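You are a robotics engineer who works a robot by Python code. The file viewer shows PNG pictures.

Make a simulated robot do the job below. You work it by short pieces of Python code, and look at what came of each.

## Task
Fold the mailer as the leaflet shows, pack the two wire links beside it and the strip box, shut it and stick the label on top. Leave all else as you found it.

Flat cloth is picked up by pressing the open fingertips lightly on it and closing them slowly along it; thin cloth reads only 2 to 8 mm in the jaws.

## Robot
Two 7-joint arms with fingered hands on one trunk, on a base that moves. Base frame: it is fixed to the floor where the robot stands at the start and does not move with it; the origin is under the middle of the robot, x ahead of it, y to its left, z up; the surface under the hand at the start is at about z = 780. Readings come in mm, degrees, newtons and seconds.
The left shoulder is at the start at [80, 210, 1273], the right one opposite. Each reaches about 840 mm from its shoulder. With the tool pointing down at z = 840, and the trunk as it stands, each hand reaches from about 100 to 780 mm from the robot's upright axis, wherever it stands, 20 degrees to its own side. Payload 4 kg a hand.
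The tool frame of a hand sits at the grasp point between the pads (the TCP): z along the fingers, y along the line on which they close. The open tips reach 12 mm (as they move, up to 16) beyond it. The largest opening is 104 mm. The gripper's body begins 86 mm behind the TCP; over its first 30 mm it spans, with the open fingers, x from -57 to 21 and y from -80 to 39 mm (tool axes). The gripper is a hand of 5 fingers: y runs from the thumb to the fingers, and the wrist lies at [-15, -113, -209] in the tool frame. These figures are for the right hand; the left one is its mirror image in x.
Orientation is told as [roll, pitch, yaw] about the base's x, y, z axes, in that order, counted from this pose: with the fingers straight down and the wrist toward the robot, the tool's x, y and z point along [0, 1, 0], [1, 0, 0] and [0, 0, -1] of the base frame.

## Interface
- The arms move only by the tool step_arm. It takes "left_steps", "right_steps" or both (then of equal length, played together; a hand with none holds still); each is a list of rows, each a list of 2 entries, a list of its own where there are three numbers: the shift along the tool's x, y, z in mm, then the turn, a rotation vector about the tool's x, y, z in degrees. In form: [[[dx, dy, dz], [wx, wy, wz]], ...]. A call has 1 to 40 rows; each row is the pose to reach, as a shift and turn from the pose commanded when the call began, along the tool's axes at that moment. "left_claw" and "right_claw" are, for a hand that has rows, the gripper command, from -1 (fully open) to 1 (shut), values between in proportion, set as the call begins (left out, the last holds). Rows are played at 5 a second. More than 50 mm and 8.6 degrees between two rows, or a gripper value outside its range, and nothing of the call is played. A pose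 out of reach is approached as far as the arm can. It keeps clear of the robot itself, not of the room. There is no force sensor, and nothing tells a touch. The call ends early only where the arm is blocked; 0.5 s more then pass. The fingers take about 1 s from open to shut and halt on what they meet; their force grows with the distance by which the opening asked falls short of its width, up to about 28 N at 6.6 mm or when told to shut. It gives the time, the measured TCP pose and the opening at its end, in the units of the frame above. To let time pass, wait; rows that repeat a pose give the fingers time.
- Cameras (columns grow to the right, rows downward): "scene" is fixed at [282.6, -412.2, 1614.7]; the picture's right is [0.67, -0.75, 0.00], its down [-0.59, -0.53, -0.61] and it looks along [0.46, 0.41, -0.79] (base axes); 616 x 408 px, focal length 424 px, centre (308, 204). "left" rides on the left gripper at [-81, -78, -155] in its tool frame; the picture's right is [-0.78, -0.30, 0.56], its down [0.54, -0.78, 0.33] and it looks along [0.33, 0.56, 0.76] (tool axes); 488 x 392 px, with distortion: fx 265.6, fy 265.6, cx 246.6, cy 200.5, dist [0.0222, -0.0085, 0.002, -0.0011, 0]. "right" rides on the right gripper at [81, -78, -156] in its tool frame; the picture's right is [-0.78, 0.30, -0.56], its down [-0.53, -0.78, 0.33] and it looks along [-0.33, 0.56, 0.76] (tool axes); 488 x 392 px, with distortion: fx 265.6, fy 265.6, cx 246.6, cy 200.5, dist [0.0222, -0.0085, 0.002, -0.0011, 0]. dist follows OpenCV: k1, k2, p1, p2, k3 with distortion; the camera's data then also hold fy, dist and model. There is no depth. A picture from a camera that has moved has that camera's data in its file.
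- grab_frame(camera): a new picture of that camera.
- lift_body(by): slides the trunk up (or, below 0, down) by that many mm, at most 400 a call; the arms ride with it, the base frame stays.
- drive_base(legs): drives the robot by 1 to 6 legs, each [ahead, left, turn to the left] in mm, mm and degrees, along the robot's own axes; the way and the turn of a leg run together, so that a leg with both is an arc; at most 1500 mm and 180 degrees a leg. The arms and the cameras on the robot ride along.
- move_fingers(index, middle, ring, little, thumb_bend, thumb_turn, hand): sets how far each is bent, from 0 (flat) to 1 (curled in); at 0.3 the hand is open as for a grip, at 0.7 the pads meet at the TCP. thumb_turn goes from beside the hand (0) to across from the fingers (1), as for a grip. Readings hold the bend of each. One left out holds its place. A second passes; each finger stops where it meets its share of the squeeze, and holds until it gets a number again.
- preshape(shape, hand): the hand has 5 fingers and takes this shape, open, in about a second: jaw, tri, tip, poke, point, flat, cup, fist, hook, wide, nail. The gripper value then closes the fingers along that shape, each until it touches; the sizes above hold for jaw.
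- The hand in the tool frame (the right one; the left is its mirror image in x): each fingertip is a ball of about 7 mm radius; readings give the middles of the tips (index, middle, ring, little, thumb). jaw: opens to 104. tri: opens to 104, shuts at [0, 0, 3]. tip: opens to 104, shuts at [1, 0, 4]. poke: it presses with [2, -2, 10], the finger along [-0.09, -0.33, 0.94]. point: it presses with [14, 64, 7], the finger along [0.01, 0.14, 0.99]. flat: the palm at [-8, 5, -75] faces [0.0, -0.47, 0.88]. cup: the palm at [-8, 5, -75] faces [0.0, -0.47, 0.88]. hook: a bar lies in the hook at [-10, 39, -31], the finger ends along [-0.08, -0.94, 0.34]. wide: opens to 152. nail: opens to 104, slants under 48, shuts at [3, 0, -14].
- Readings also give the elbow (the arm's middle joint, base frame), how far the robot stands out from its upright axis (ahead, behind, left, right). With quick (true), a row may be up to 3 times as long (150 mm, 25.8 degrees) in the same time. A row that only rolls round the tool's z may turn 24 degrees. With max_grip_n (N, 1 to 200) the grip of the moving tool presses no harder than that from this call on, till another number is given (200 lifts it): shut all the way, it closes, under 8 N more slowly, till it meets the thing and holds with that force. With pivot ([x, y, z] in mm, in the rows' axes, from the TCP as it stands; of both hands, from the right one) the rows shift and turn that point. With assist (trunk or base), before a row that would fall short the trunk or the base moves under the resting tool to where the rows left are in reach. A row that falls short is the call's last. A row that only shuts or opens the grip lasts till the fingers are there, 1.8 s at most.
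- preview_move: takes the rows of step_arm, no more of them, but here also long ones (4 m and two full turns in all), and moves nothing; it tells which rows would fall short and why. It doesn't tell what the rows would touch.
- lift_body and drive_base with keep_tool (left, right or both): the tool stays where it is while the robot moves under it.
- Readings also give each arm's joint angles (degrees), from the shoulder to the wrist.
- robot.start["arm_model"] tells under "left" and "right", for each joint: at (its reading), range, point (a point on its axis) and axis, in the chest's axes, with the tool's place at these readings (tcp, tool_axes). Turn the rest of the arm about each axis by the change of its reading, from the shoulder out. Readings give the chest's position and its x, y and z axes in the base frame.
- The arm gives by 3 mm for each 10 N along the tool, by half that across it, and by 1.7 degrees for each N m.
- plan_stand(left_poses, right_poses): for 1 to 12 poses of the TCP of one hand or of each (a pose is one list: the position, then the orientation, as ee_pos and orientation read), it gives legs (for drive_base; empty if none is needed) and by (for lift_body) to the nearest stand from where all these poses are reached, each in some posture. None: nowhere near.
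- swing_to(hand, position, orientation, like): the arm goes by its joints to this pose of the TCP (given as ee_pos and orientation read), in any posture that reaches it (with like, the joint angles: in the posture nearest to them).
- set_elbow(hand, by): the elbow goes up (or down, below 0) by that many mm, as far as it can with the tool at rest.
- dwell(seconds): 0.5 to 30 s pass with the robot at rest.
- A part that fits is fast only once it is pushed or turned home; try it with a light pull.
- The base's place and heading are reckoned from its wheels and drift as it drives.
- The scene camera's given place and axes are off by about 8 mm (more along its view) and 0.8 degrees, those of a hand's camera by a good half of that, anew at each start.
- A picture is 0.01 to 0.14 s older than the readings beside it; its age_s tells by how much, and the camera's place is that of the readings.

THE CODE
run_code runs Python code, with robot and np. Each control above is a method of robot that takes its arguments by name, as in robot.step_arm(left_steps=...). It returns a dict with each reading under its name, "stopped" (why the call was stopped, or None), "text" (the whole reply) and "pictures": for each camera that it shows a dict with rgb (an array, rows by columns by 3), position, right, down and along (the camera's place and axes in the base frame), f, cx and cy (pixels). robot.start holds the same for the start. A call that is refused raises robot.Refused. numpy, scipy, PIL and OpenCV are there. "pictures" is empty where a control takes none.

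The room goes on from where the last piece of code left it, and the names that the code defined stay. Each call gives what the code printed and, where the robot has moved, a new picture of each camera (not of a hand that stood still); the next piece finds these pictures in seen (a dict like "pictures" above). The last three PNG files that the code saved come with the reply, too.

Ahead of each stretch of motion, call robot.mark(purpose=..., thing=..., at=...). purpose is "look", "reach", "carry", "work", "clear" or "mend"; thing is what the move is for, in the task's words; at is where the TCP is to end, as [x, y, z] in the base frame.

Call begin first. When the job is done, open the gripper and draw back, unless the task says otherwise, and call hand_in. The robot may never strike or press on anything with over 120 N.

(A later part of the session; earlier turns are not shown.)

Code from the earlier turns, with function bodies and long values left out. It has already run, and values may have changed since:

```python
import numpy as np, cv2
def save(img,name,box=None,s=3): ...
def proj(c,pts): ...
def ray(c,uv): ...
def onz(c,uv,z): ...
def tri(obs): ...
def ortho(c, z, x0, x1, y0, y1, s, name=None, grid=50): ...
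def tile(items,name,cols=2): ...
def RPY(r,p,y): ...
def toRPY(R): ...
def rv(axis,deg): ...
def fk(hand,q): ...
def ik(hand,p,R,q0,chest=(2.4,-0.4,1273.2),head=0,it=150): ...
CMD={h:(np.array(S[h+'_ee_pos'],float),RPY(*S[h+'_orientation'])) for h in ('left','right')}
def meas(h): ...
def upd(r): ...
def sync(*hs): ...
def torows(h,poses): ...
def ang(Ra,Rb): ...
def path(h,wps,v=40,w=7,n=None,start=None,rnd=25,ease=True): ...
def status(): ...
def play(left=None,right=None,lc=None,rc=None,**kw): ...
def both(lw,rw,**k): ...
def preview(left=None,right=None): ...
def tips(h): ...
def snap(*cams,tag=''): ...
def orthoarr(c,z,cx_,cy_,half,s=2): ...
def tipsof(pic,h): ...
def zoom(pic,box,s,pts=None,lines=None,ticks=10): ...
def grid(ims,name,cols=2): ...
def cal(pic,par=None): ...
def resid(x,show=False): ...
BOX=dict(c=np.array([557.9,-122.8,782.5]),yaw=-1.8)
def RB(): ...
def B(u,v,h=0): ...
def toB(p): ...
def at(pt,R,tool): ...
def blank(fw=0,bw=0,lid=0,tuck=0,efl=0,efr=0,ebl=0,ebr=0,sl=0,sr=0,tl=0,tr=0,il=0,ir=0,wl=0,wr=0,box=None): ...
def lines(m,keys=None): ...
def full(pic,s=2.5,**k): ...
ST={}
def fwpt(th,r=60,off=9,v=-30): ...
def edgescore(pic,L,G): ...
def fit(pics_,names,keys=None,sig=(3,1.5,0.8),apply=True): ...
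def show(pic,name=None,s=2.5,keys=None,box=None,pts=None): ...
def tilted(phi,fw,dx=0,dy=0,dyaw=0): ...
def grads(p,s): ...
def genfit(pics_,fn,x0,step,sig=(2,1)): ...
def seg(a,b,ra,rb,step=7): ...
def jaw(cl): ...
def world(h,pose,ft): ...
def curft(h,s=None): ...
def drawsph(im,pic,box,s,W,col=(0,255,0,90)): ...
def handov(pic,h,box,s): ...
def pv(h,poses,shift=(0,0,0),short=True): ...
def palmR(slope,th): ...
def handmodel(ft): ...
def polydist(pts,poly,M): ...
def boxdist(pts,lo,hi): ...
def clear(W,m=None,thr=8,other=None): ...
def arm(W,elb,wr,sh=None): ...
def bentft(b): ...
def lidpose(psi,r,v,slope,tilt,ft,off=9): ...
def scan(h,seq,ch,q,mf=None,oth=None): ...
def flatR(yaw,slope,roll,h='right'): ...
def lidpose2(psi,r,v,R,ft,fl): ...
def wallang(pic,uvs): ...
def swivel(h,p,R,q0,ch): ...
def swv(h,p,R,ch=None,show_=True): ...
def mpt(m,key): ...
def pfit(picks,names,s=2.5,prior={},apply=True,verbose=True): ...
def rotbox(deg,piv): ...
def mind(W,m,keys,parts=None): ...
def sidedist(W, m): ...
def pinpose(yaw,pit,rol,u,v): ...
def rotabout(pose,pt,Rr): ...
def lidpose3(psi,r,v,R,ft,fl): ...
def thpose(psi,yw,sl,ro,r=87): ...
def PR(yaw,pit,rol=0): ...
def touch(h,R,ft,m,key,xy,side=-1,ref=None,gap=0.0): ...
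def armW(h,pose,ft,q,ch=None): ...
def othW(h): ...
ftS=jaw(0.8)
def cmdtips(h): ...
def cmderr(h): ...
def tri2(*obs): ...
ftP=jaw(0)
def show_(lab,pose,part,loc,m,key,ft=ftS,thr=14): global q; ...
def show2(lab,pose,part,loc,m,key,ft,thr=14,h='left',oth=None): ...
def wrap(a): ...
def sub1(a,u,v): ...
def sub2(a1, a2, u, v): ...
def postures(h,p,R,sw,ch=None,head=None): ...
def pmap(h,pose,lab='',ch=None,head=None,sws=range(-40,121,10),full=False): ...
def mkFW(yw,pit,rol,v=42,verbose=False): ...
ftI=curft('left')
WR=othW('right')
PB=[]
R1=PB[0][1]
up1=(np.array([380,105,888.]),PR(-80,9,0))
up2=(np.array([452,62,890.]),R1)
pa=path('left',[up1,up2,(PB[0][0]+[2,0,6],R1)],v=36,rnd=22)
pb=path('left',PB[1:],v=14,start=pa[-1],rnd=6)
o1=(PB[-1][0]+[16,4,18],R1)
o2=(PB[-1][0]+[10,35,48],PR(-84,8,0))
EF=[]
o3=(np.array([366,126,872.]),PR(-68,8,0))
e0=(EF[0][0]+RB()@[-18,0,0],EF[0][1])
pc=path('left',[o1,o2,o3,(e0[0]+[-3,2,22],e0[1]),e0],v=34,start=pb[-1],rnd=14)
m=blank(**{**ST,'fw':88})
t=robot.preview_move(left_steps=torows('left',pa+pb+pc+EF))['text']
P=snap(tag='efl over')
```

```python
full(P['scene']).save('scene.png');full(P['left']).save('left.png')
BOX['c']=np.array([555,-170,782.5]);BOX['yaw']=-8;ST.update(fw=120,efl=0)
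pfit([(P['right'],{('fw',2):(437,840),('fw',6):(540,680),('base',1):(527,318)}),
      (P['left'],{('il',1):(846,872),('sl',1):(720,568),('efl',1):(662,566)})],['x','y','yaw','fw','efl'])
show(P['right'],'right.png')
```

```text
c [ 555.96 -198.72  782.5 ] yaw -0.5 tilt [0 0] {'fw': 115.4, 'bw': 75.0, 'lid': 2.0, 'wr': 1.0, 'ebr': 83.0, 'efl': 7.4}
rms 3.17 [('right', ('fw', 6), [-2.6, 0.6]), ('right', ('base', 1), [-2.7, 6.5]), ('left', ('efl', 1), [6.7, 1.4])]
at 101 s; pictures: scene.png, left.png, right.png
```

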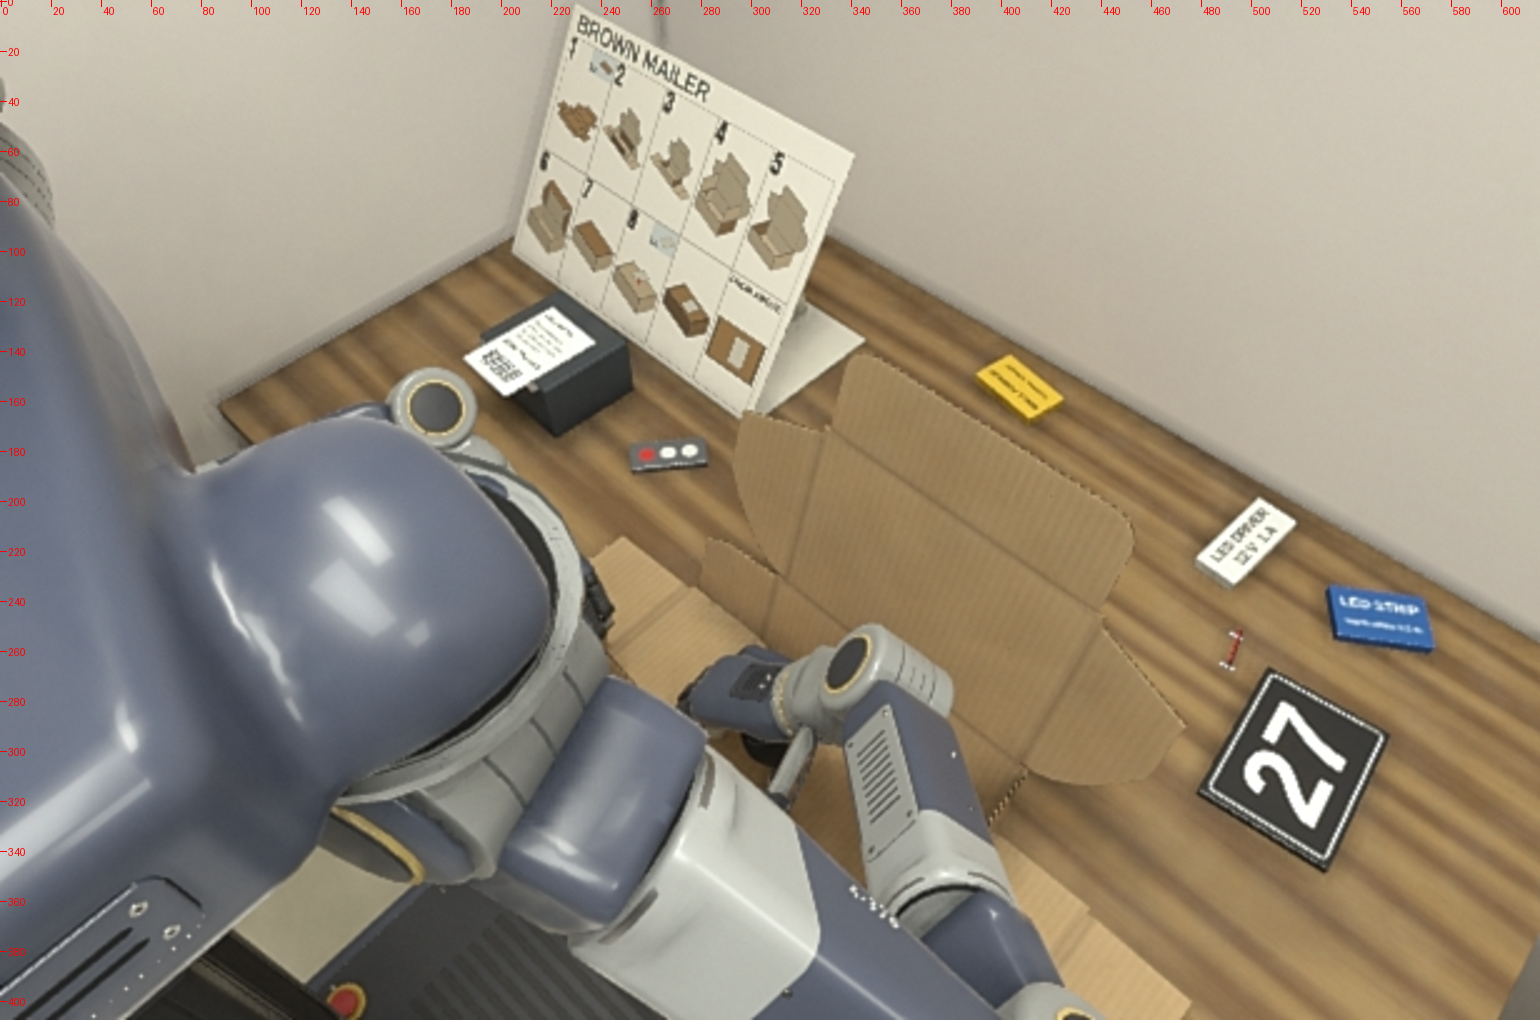

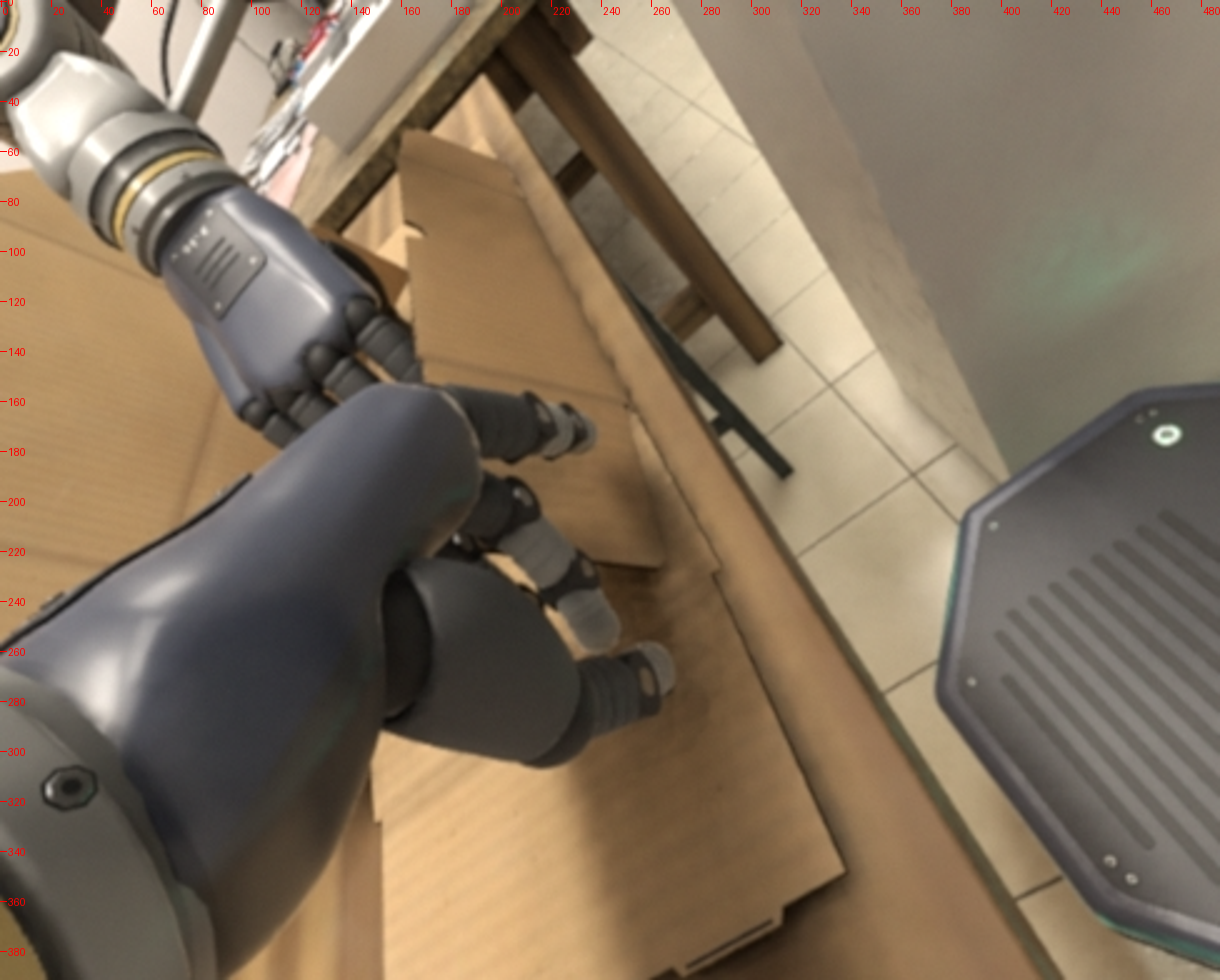

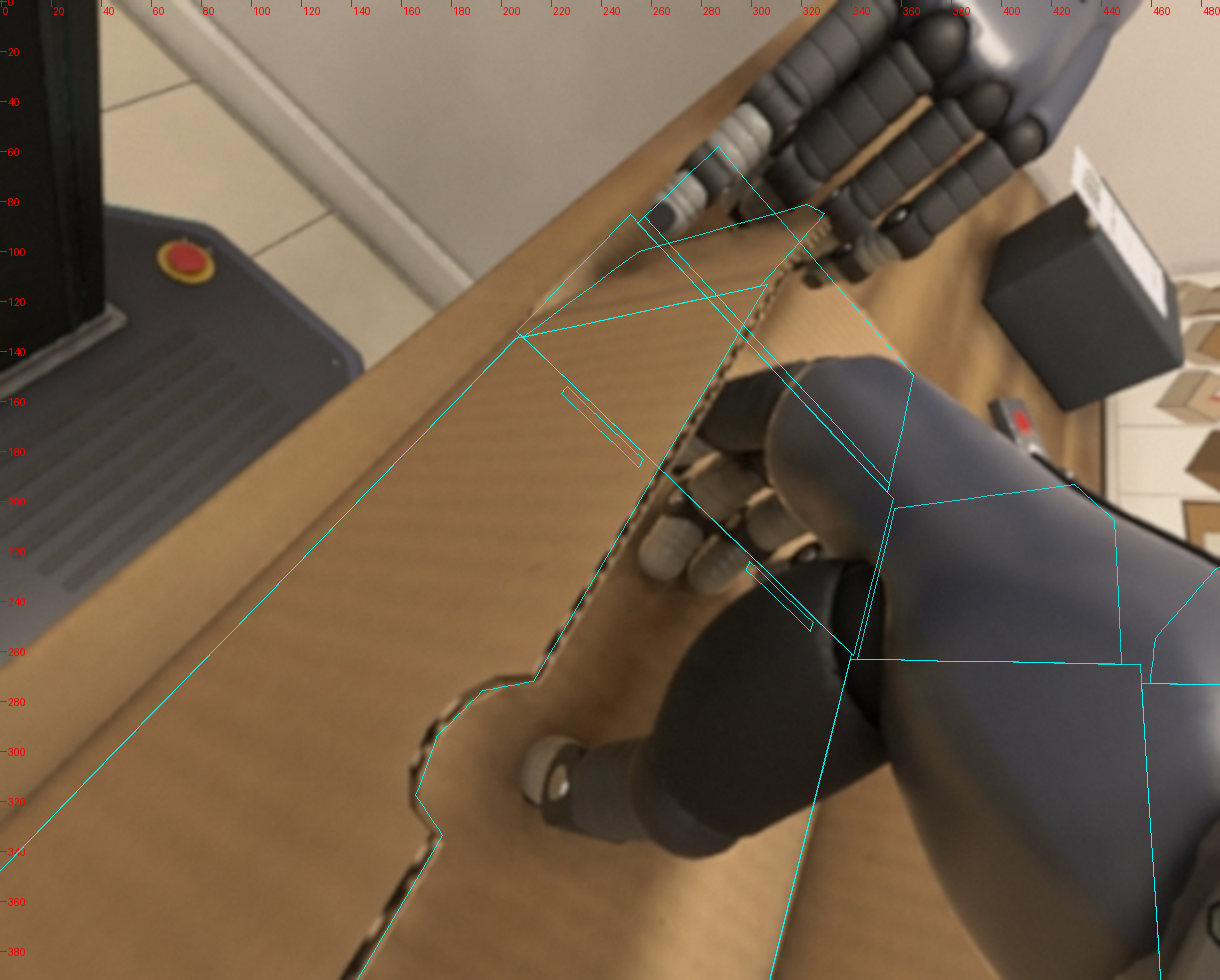

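```python
pfit([(P['right'],{('fw',2):(437,840),('fw',6):(540,680)}),
      (P['left'],{('il',1):(846,872),('sl',1):(720,568),('sl',2):(374,822)}),
      (P['scene'],{('il',2):(623,537),('ir',2):(1191,1002),('wr',5):(1185,727),('wl',5):(742,411),('ebl',1):(698,590)})],['x','y','yaw','fw','bw'])
ST.update(efl=0,fw=102)
yb=BOX['yaw']
def pinp(h,rol,u,v,ft,press=0,pit=0,yaw=0):
    s=1 if h=='right' else -1
    R=PR(s*90+BOX['yaw']+yaw,pit,s*rol);t=(ft*[s,1,1])@R.T
    mid=(t[0]+t[4])/2
    p=B(u,v,0)-mid;p[2]=B(0,0,8.5)[2]-t[:,2].min()-press
    return (p,R)
def wallang(h,pose,ft):
    W=world(h,pose,ft)
    for a in np.arange(50,125,1.):
        m=blank(**{**ST,'fw':a})
        d=min(((polydist(v[:,:3],m['fw'],m['_fw'])-v[:,3]-1.5).min(),k) for k,v in W.items())
        if d[0]<0: return a,d[1]
    return None
for rol in (14,7,0,-7,-14,-18):
    pose=pinp('right',rol,-64,5,ftP,pit=1)
    print(rol,np.round(pose[0]),wallang('right',pose,ftP),clear(world('right',pose,ftP),blank(**{**ST,'fw':60,'efl':0}),thr=3))
print(pv('right',[pinp('right',r,-64,5,ftP) for r in (14,0,-16)]))
```

```text
c [ 551.97 -199.51  782.5 ] yaw -1.4 tilt [0 0] {'fw': 118.8, 'bw': 74.5, 'lid': 2.0, 'wr': 1.0, 'ebr': 83.0, 'efl': 7.4}
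rms 1.76 [('right', ('fw', 6), [-4.3, 3.1]), ('scene', ('wr', 5), [-1.1, -4.8])]
14 [ 492. -193.  797.] (np.float64(104.0), 'palm') middle-base 0, ring-base 0, thumb-base 2
7 [ 491. -193.  796.] (np.float64(97.0), 'palm') index-base 3, middle-base 0, ring-base 2, thumb-base 1
0 [ 491. -193.  794.] (np.float64(91.0), 'palm') index-base 0, middle-base 0, thumb-base -1, thumb-TABLE 2
-7 [ 491. -193.  795.] (np.float64(84.0), 'palm') index-base 0, middle-base 2, thumb-base -0, thumb-TABLE 3
-14 [ 490. -193.  795.] (np.float64(78.0), 'palm') index-base 0, thumb-base 0
-18 [ 490. -193.  796.] (np.float64(74.0), 'palm') index-base 0, thumb-base 1
every row is in reach
at 101 s; pictures: scene
```

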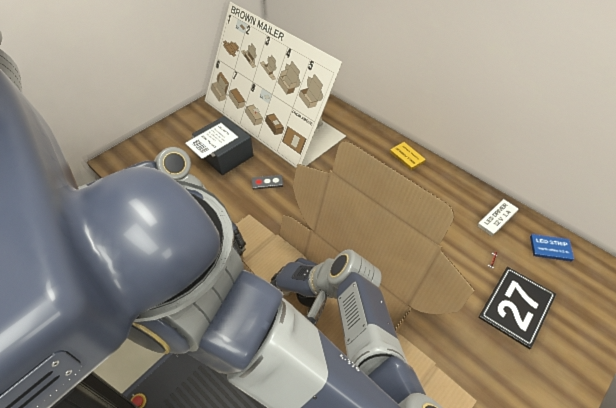

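```python
ftL=ftS.copy();ftL[0]=[10,87,-15]
def mkEF(h,ft,rows,fw0=78,verbose=True,oth=None):
    out=[];s=1 if h=='left' else -1
    for a,r,yw,hh,fw in rows:
        key='ef'+h[0];m=blank(**{**ST,'fw':fw,key:a})
        pose,part,loc=touch(h,PR(s*yw+BOX['yaw'],0,0),ft,m,key,(-hh,s*r),ref=ft[0])
        out.append(pose)
        if verbose: show2('%s%d'%(key,a),pose,part,loc,m,key,ft,oth=oth,thr=9,h=h)
    return out
rowsEF=((0,62,-68,38,79),(22,62,-72,38,79),(45,63,-78,38,79),(68,64,-85,38,80),(90,65,-92,37,80),(110,67,-98,35,80),(128,69,-103,33,80))
pinN=pinp('right',-13,-64,5,ftP,pit=1)
EF=mkEF('left',ftL,rowsEF,oth=world('right',pinN,ftP))
e0=(EF[0][0]+RB()@[-20,0,0],EF[0][1])
hov=pinp('right',15,-58,5,ftP,press=-14,pit=1)
pl=path('left',[(CMD['left'][0]+[-8,42,6],CMD['left'][1]),(np.array([440,88,812.]),PR(-82,4,0)),e0],v=30,rnd=15)
pr=[CMD['right']]*2+path('right',[(CMD['right'][0]+[0,0,24],CMD['right'][1]),hov],v=25,rnd=10,n=len(pl)-2)
print(len(pl),len(pr),e0[0]);preview(left=pl,right=pr)
robot.mark(purpose='mend',thing='mailer front left ear',at=np.round(e0[0]).tolist())
ok=play(left=pl,right=pr)
upd(robot.move_fingers(index=0.06,hand='left'))
status();print(curft('left'))
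P=snap(tag='backed off')
for k in ('left','right'): show(P[k],k+'.png',2.5)
```

```text
efl0 [433.  77. 803.] index [-38.  62.  -8.] next 16 wr [ 408.  189. 1012.] 
efl22 [463.  77. 808.] index [-38.  62.  -8.] next 22 wr [ 445.  189. 1017.] 
efl45 [494.  67. 812.] index [-38.  63.  -8.] next 29 wr [ 488.  181. 1021.] 
efl68 [523.  48. 815.] index [-38.  64.  -8.] next 36 wr [ 531.  162. 1024.] 
efl90 [542.  24. 815.] index [-37.  65.  -9.] next 41 wr [ 563.  136. 1024.] 
efl110 [551.  -2. 813.] index [-35.  67.  -8.] next 46 wr [ 585.  107. 1022.] 
efl128 [552. -25. 810.] index [-33.  69.  -9.] next 47 wr [ 595.   81. 1019.] 
7 7 [413.48  77.95 803.18]
every row is in reach
left fingertips at the last pose, as now bent (base frame): [[433.0, 9.0, 806.0], [427.0, 77.0, 802.0], [442.0, 84.0, 805.0], [460.0, 79.0, 815.0], [411.0, 90.0, 800.0]]
right fingertips at the last pose, as now bent (base frame): [[491.0, -143.0, 811.0], [508.0, -165.0, 807.0], [525.0, -161.0, 805.0], [542.0, -160.0, 812.0], [496.0, -233.0, 807.0]]
left [415.   77.7 803.1] [ -0.1   0.  -69.3] err [ 1.5 -0.3 -0.1] dang [-0.   0.1  0.1] gap 87.2 q [-10.2, -43.9, -1.9, 116.7, 35.9, -57.1, -74.0] elb [105.0, 249.5, 1082.2]
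right [ 497.3 -194.1  810.6] [15.3 -1.2 88.9] err [-0.5 -1.3 -0.9] dang [0.2 0.3 0.3] gap 52.5 q [80.4, 60.6, -127.9, 94.1, 100.3, -57.0, -75.4] elb [353.9, -476.9, 1146.5]
t 105.1 chest [242.4, -0.7, 1283.9] [241.4, -2.4, 0.3]
[[  9.7  87.1 -14.5]
 [-11.2  12.2   4.1]
 [-28.5  11.7   0.3]
 [-41.6  15.2 -12.1]
 [ -0.1 -13.2   2.9]]
at 105 s; pictures: scene, right, left, left.png, right.png
```

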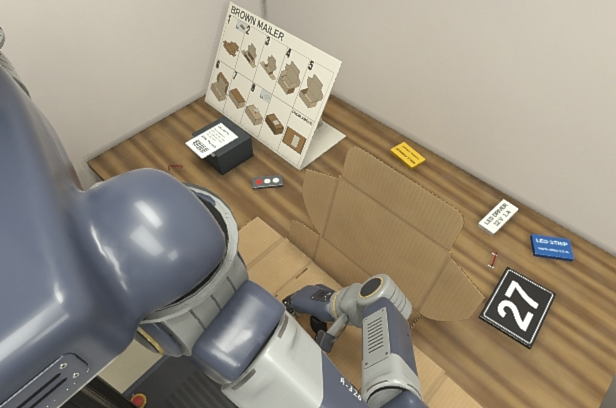

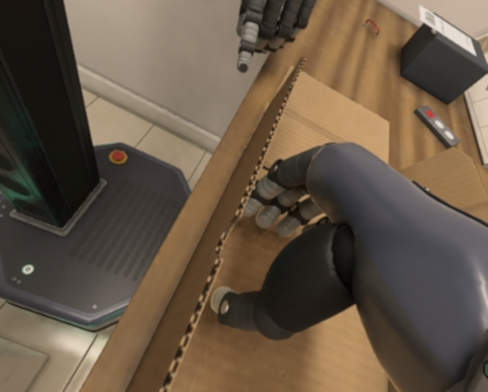

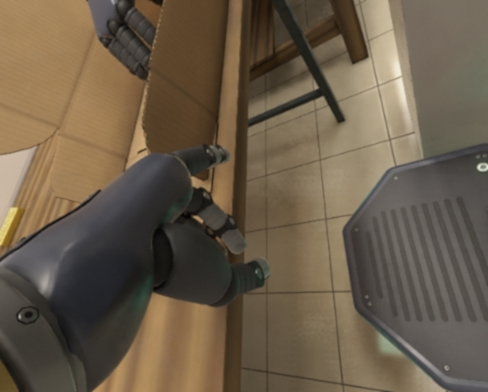

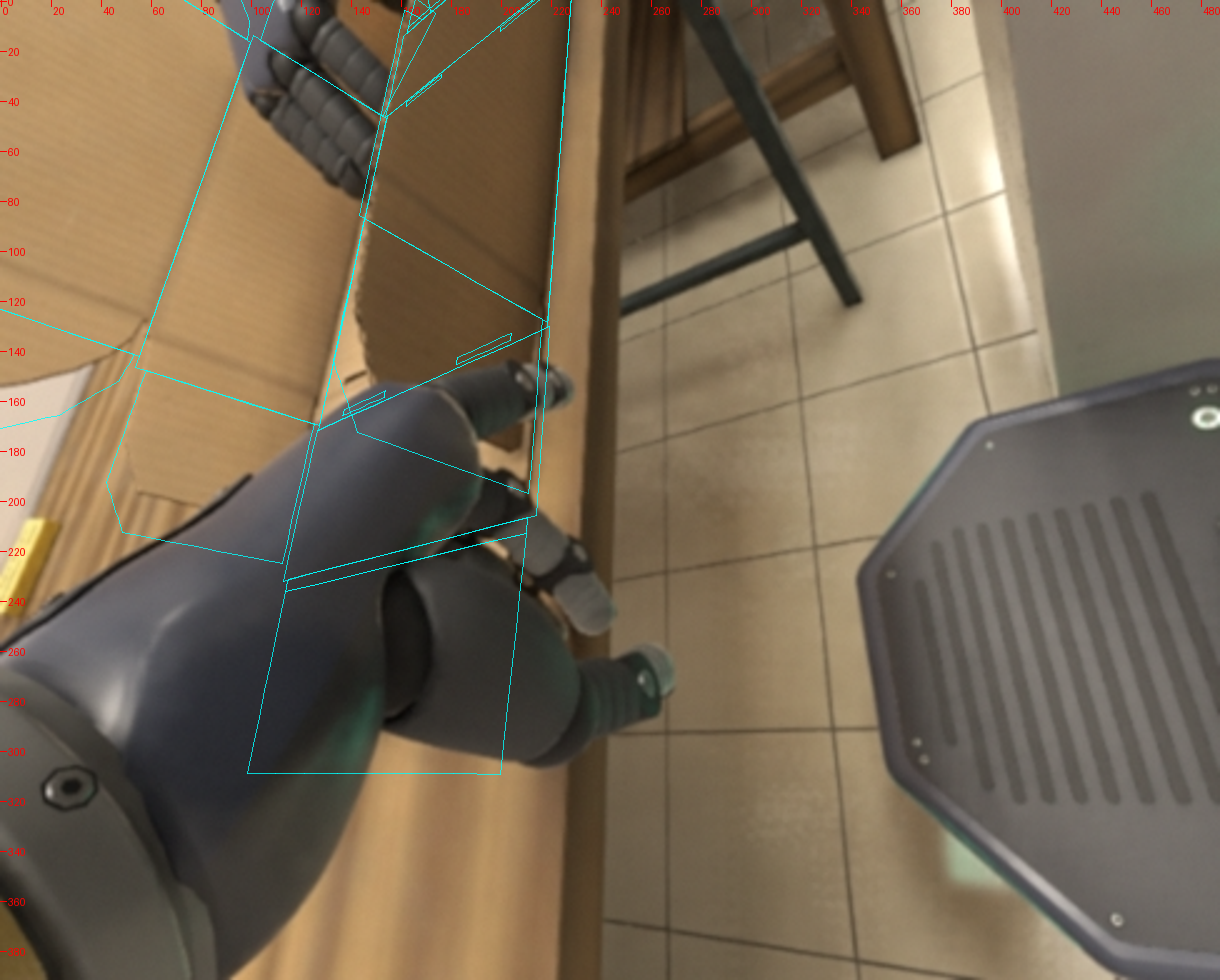

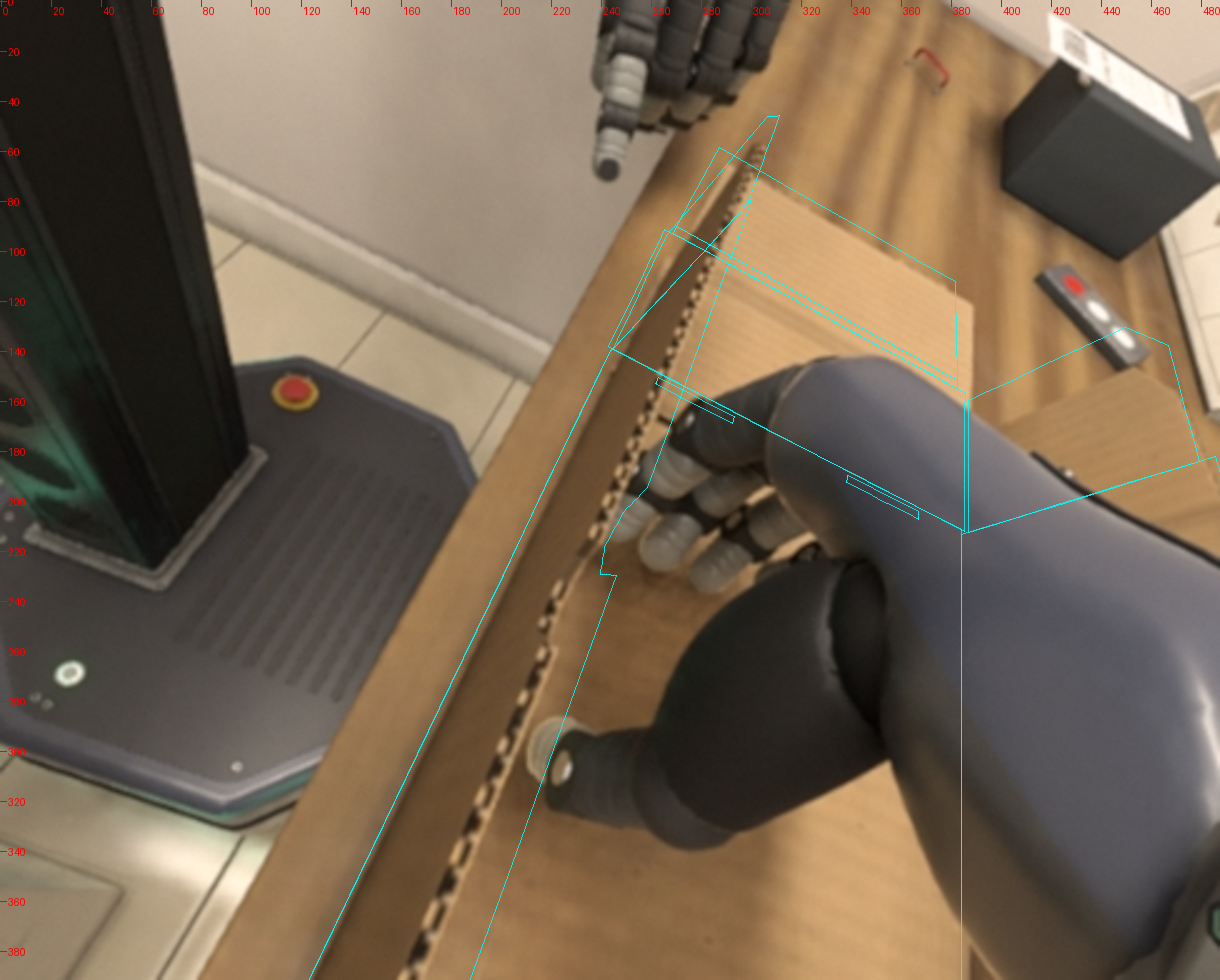

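```python
full(P['scene']).save('scene.png')
pfit([(P['right'],{('fw',2):(548,650),('fw',6):(590,545),('il',2):(974,306),('ebl',2):(1135,366)}),
      (P['left'],{('efl',1):(523,452),('ebl',2):(135,490),('base',1):(545,300),('lid',3):(148,320)})],['x','y','yaw','fw','bw'])
show(P['right'],'right.png');show(P['scene'],'scene.png')
```

```text
c [ 552.88 -220.08  782.5 ] yaw -2.3 tilt [0 0] {'fw': 96.4, 'bw': 76.4, 'lid': 2.0, 'wr': 1.0, 'ebr': 83.0, 'efl': 0.0}
rms 1.26 [('right', ('il', 2), [-3.9, 1.3])]
at 105 s; pictures: right.png, scene.png
```

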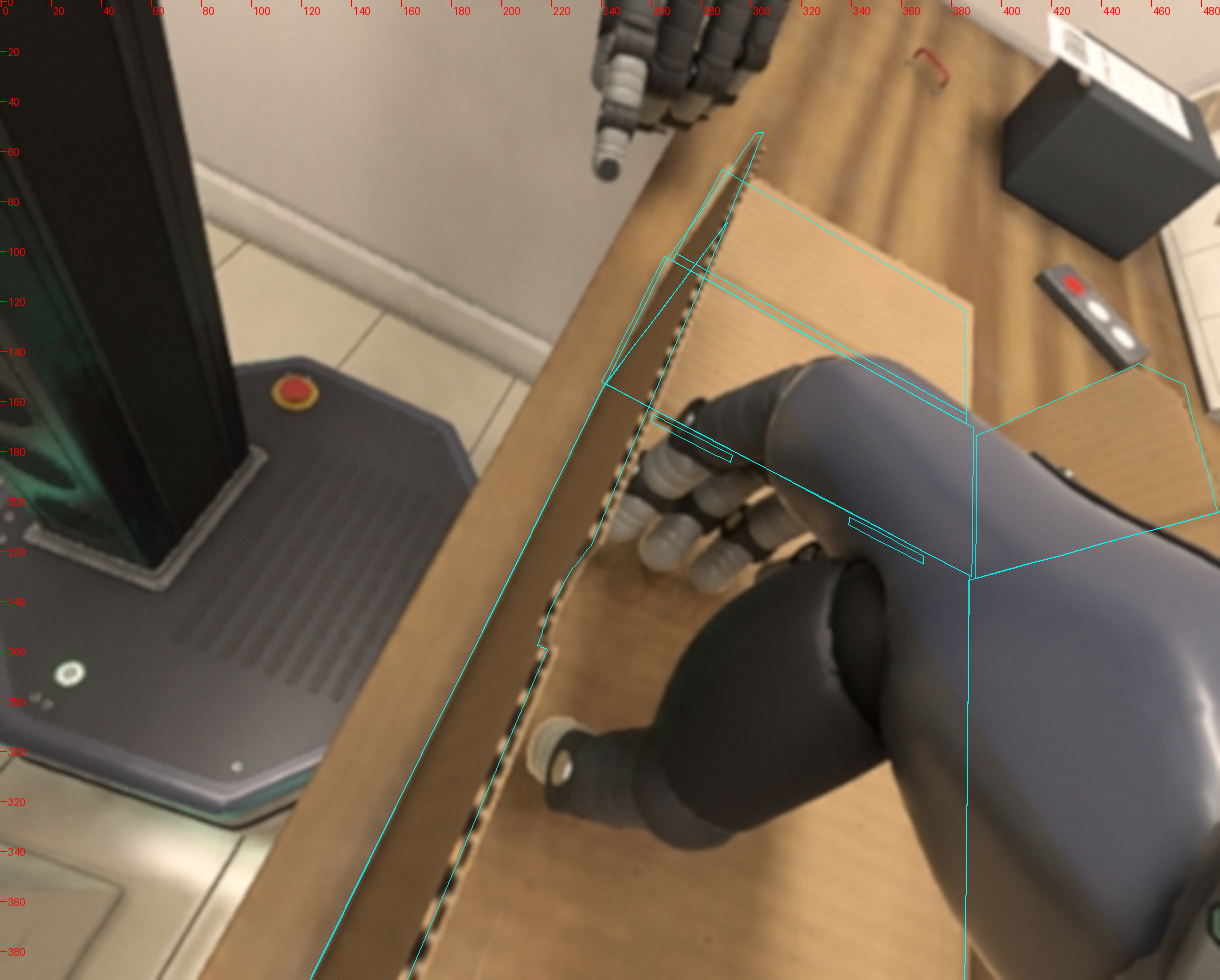

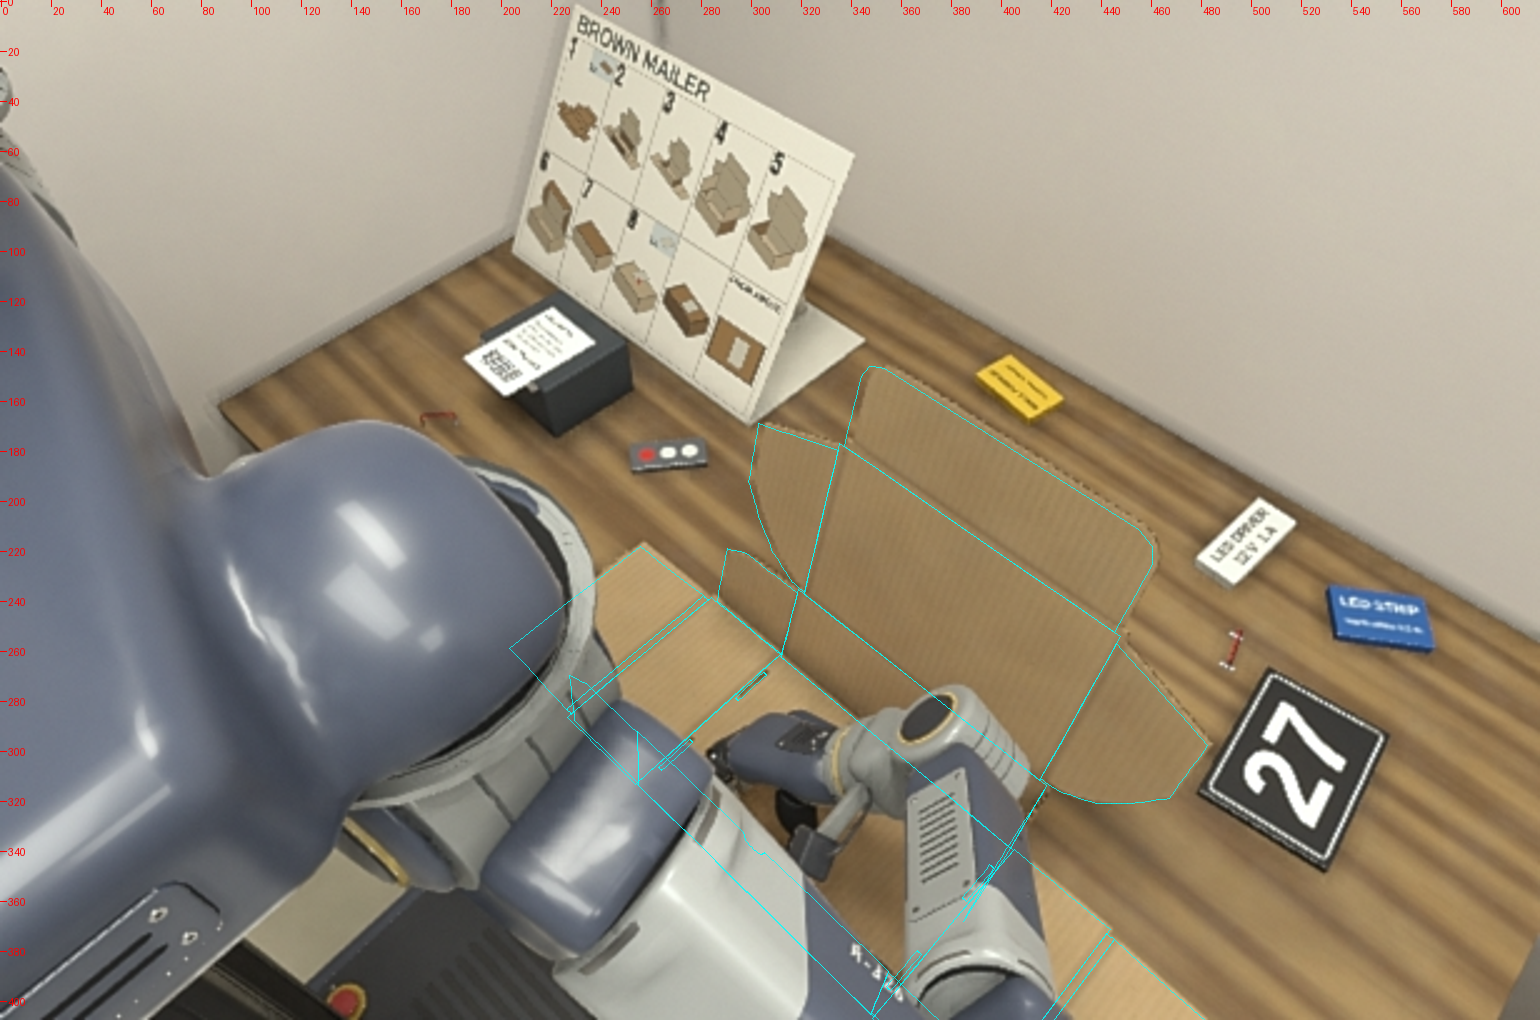

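```python
ftL=curft('left')
pinN=pinp('right',-13,-64,0,ftP,pit=1)
WRn=world('right',pinN,ftP)
EF=mkEF('left',ftL,rowsEF,oth=WRn)
print(clear(WRn,blank(**{**ST,'fw':70,'efl':130}),thr=20),wallang('right',pinN,ftP))
pr=[pinp('right',14,-61,10,ftP,press=-8,pit=1),pinp('right',13,-62,1,ftP,press=-3,pit=1),pinp('right',12,-62,0,ftP,press=5,pit=1)]
pr+=[pinp('right',r,-62-(12-r)*0.12,0,ftP,press=10,pit=1) for r in (10,5,0,-5,-10,-13)]
e0=(EF[0][0]+RB()@[-16,0,0],EF[0][1])
pl=path('left',[e0],n=len(pr))
preview(left=pl,right=pr)
robot.mark(purpose='work',thing='mailer front wall',at=np.round(pr[-1][0]).tolist())
ok=play(left=pl,right=pr)
status();print(curft('right'))
P=snap(tag='propped');ST['fw']=79
for k in ('left','right'): show(P[k],k+'.png',2.5)
```

```text
efl0 [439.  59. 804.] index [-38.  62.  -8.] next 16 wr [ 415.  170. 1013.] 
efl22 [468.  58. 808.] index [-38.  62.  -8.] next 22 wr [ 452.  171. 1017.] 
efl45 [500.  48. 813.] index [-38.  63.  -9.] next 29 wr [ 495.  162. 1022.] 
efl68 [528.  28. 815.] index [-38.  64.  -8.] next 36 wr [ 537.  142. 1024.] 
efl90 [546.   3. 816.] index [-37.  65.  -8.] next 42 wr [ 570.  115. 1025.] 
efl110 [555. -22. 814.] index [-35.  67.  -8.] next 46 wr [ 590.   86. 1023.] 
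efl128 [556. -45. 811.] index [-33.  69.  -9.] next 47 wr [ 600.   60. 1020.] 
index-base 0, index-fw 13, index-TABLE 3, middle-base 3, middle-efl 19, middle-TABLE 6, ring-base 11, ring-efl 13, ring-TABLE 14, thumb-base 0, thumb-fw 15, thumb-TABLE 3, palm-fw 12 (np.float64(79.0), 'palm')
every row is in reach
left fingertips at the last pose, as now bent (base frame): [[445.0, -26.0, 818.0], [439.0, 52.0, 800.0], [455.0, 57.0, 804.0], [469.0, 59.0, 816.0], [421.0, 72.0, 801.0]]
right fingertips at the last pose, as now bent (base frame): [[486.0, -184.0, 780.0], [502.0, -186.0, 784.0], [518.0, -185.0, 792.0], [529.0, -185.0, 807.0], [488.0, -253.0, 781.0]]
left [424.3  59.7 803.8] [  0.2   0.  -70.4] err [1.5 0.2 0.1] dang [ 0.1 -0.2 -0.1] gap 90.6 q [-9.6, -40.4, -6.0, 116.0, 31.6, -58.2, -70.0] elb [114.7, 242.0, 1066.2]
right [ 486.8 -214.2  795.5] [-13.3  -1.2  87.6] err [-3.4  2.9 10.3] dang [ 0.2 -0.3 -0.1] gap 52.2 q [102.7, 65.0, -145.4, 105.0, 93.9, -29.3, -100.5] elb [251.6, -479.6, 1171.2]
t 108.1 chest [241.1, -0.1, 1282.9] [241.4, -2.4, 0.3]
[[  6.3  33.3   3.9]
 [-10.8  32.9   3.5]
 [-27.5  34.1   0.2]
 [-42.2  35.2 -12.3]
 [ -0.9 -34.1   3.1]]
at 108 s; pictures: scene, right, left, left.png, right.png
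```

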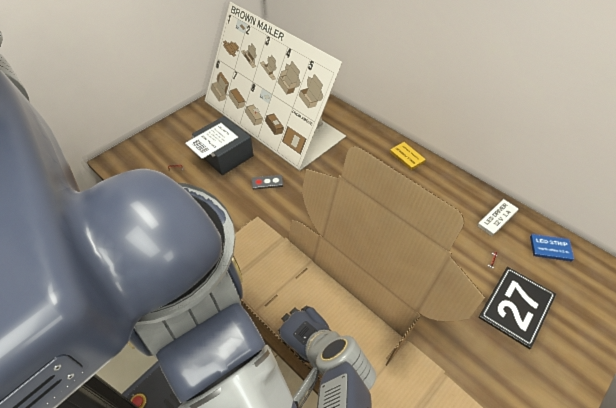

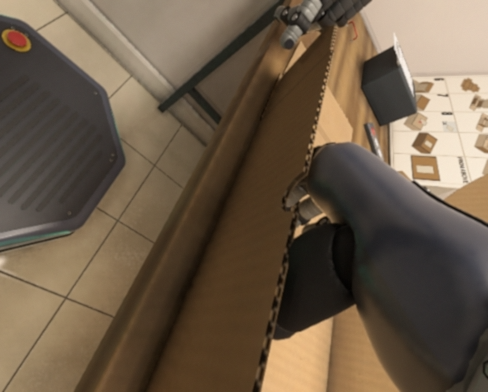

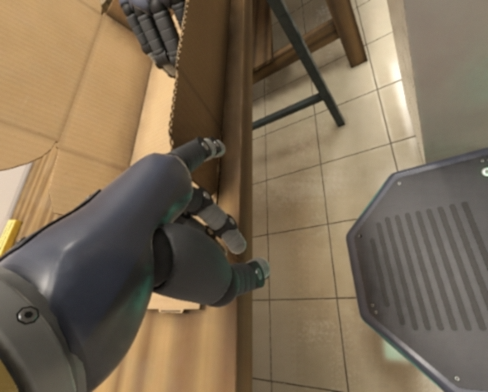

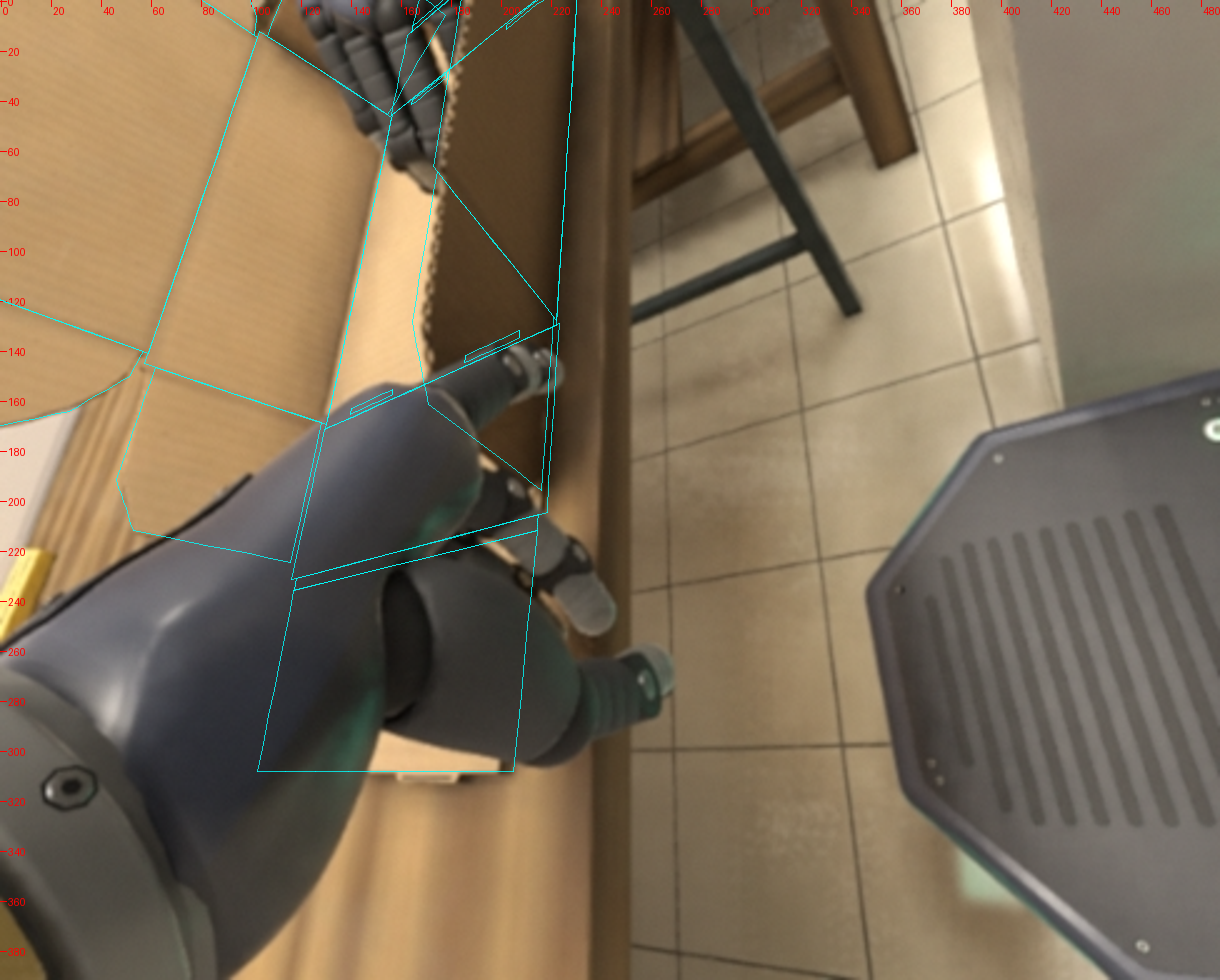

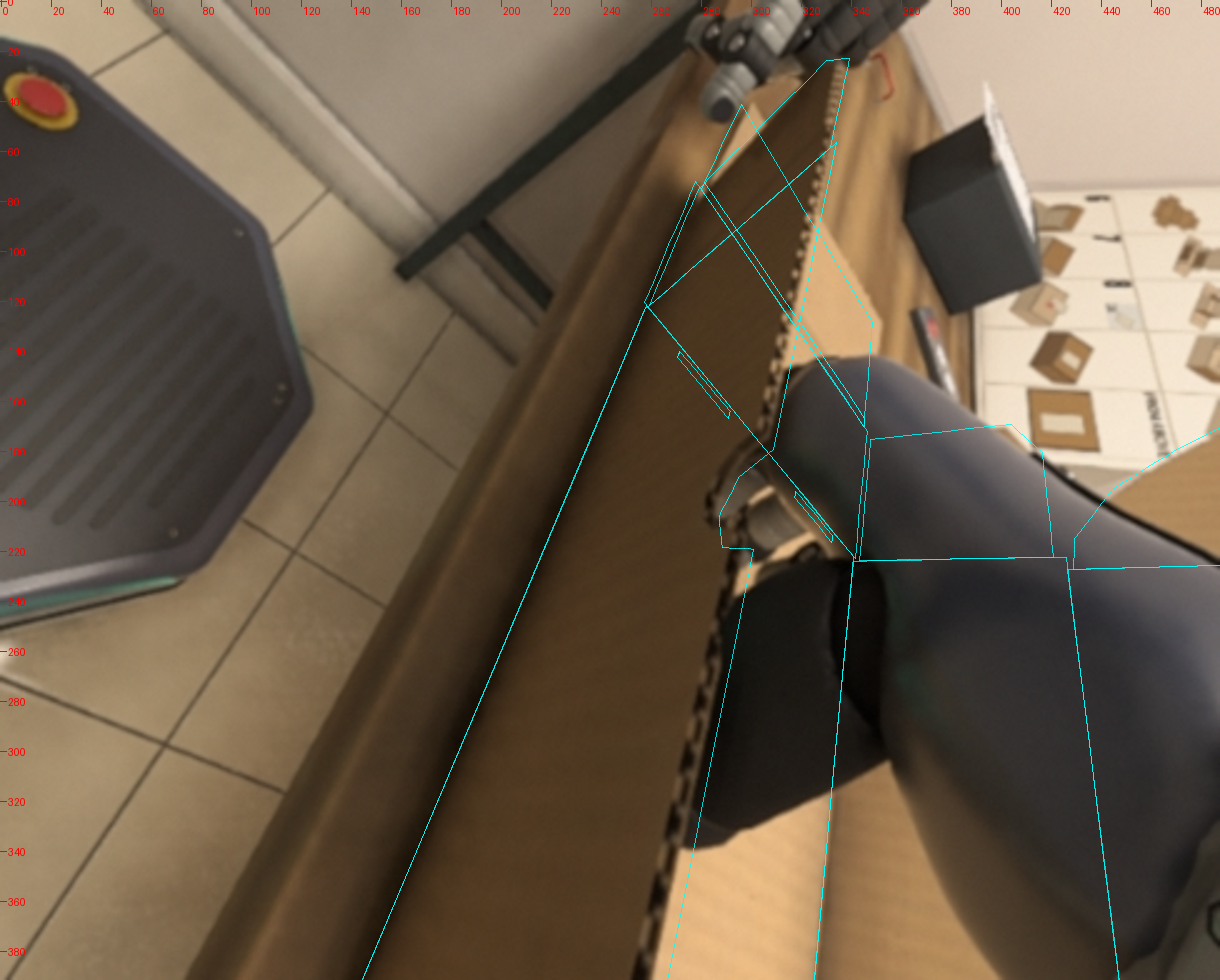

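```python
ST['fw']=77
rowsEF=((0,62,-68,38,77),(22,62,-72,38,77),(45,63,-78,38,77),(68,64,-85,38,77),(90,65,-92,37,77),(110,67,-98,35,77),(128,69,-103,33,77))
EF=mkEF('left',ftL,rowsEF,verbose=False)
robot.mark(purpose='work',thing='mailer front left ear',at=np.round(EF[-1][0]).tolist())
ok=play(left=path('left',EF[:3],v=20,rnd=10))
status();print(curft('left'))
P=snap(tag='efl half');ST['efl']=45
for k in ('left','right'): show(P[k],k+'.png',2.5)
```

```text
left [501.2  48.3 813.9] [  0.2   0.1 -80.4] err [3.2 0.5 0.2] dang [ 0.1 -0.2 -0.1] gap 93.2 q [-12.4, -19.6, -2.5, 108.9, 33.6, -75.1, -70.9] elb [204.3, 236.3, 1007.4]
right [ 488.4 -214.6  795.5] [-13.2  -1.2  87.6] err [-1.8  2.5 10.3] dang [ 0.2 -0.2 -0.1] gap 52.3 q [102.5, 65.0, -145.4, 105.1, 93.7, -29.2, -100.2] elb [253.4, -479.9, 1168.2]
t 109.6 chest [241.6, -0.0, 1282.9] [241.4, -2.4, 0.3]
[[  6.9  92.  -18.4]
 [-11.2  12.2   4.1]
 [-28.5  11.7   0.3]
 [-41.6  15.2 -12.1]
 [ -0.1 -13.2   2.9]]
at 110 s; pictures: scene, left, left.png, right.png
```

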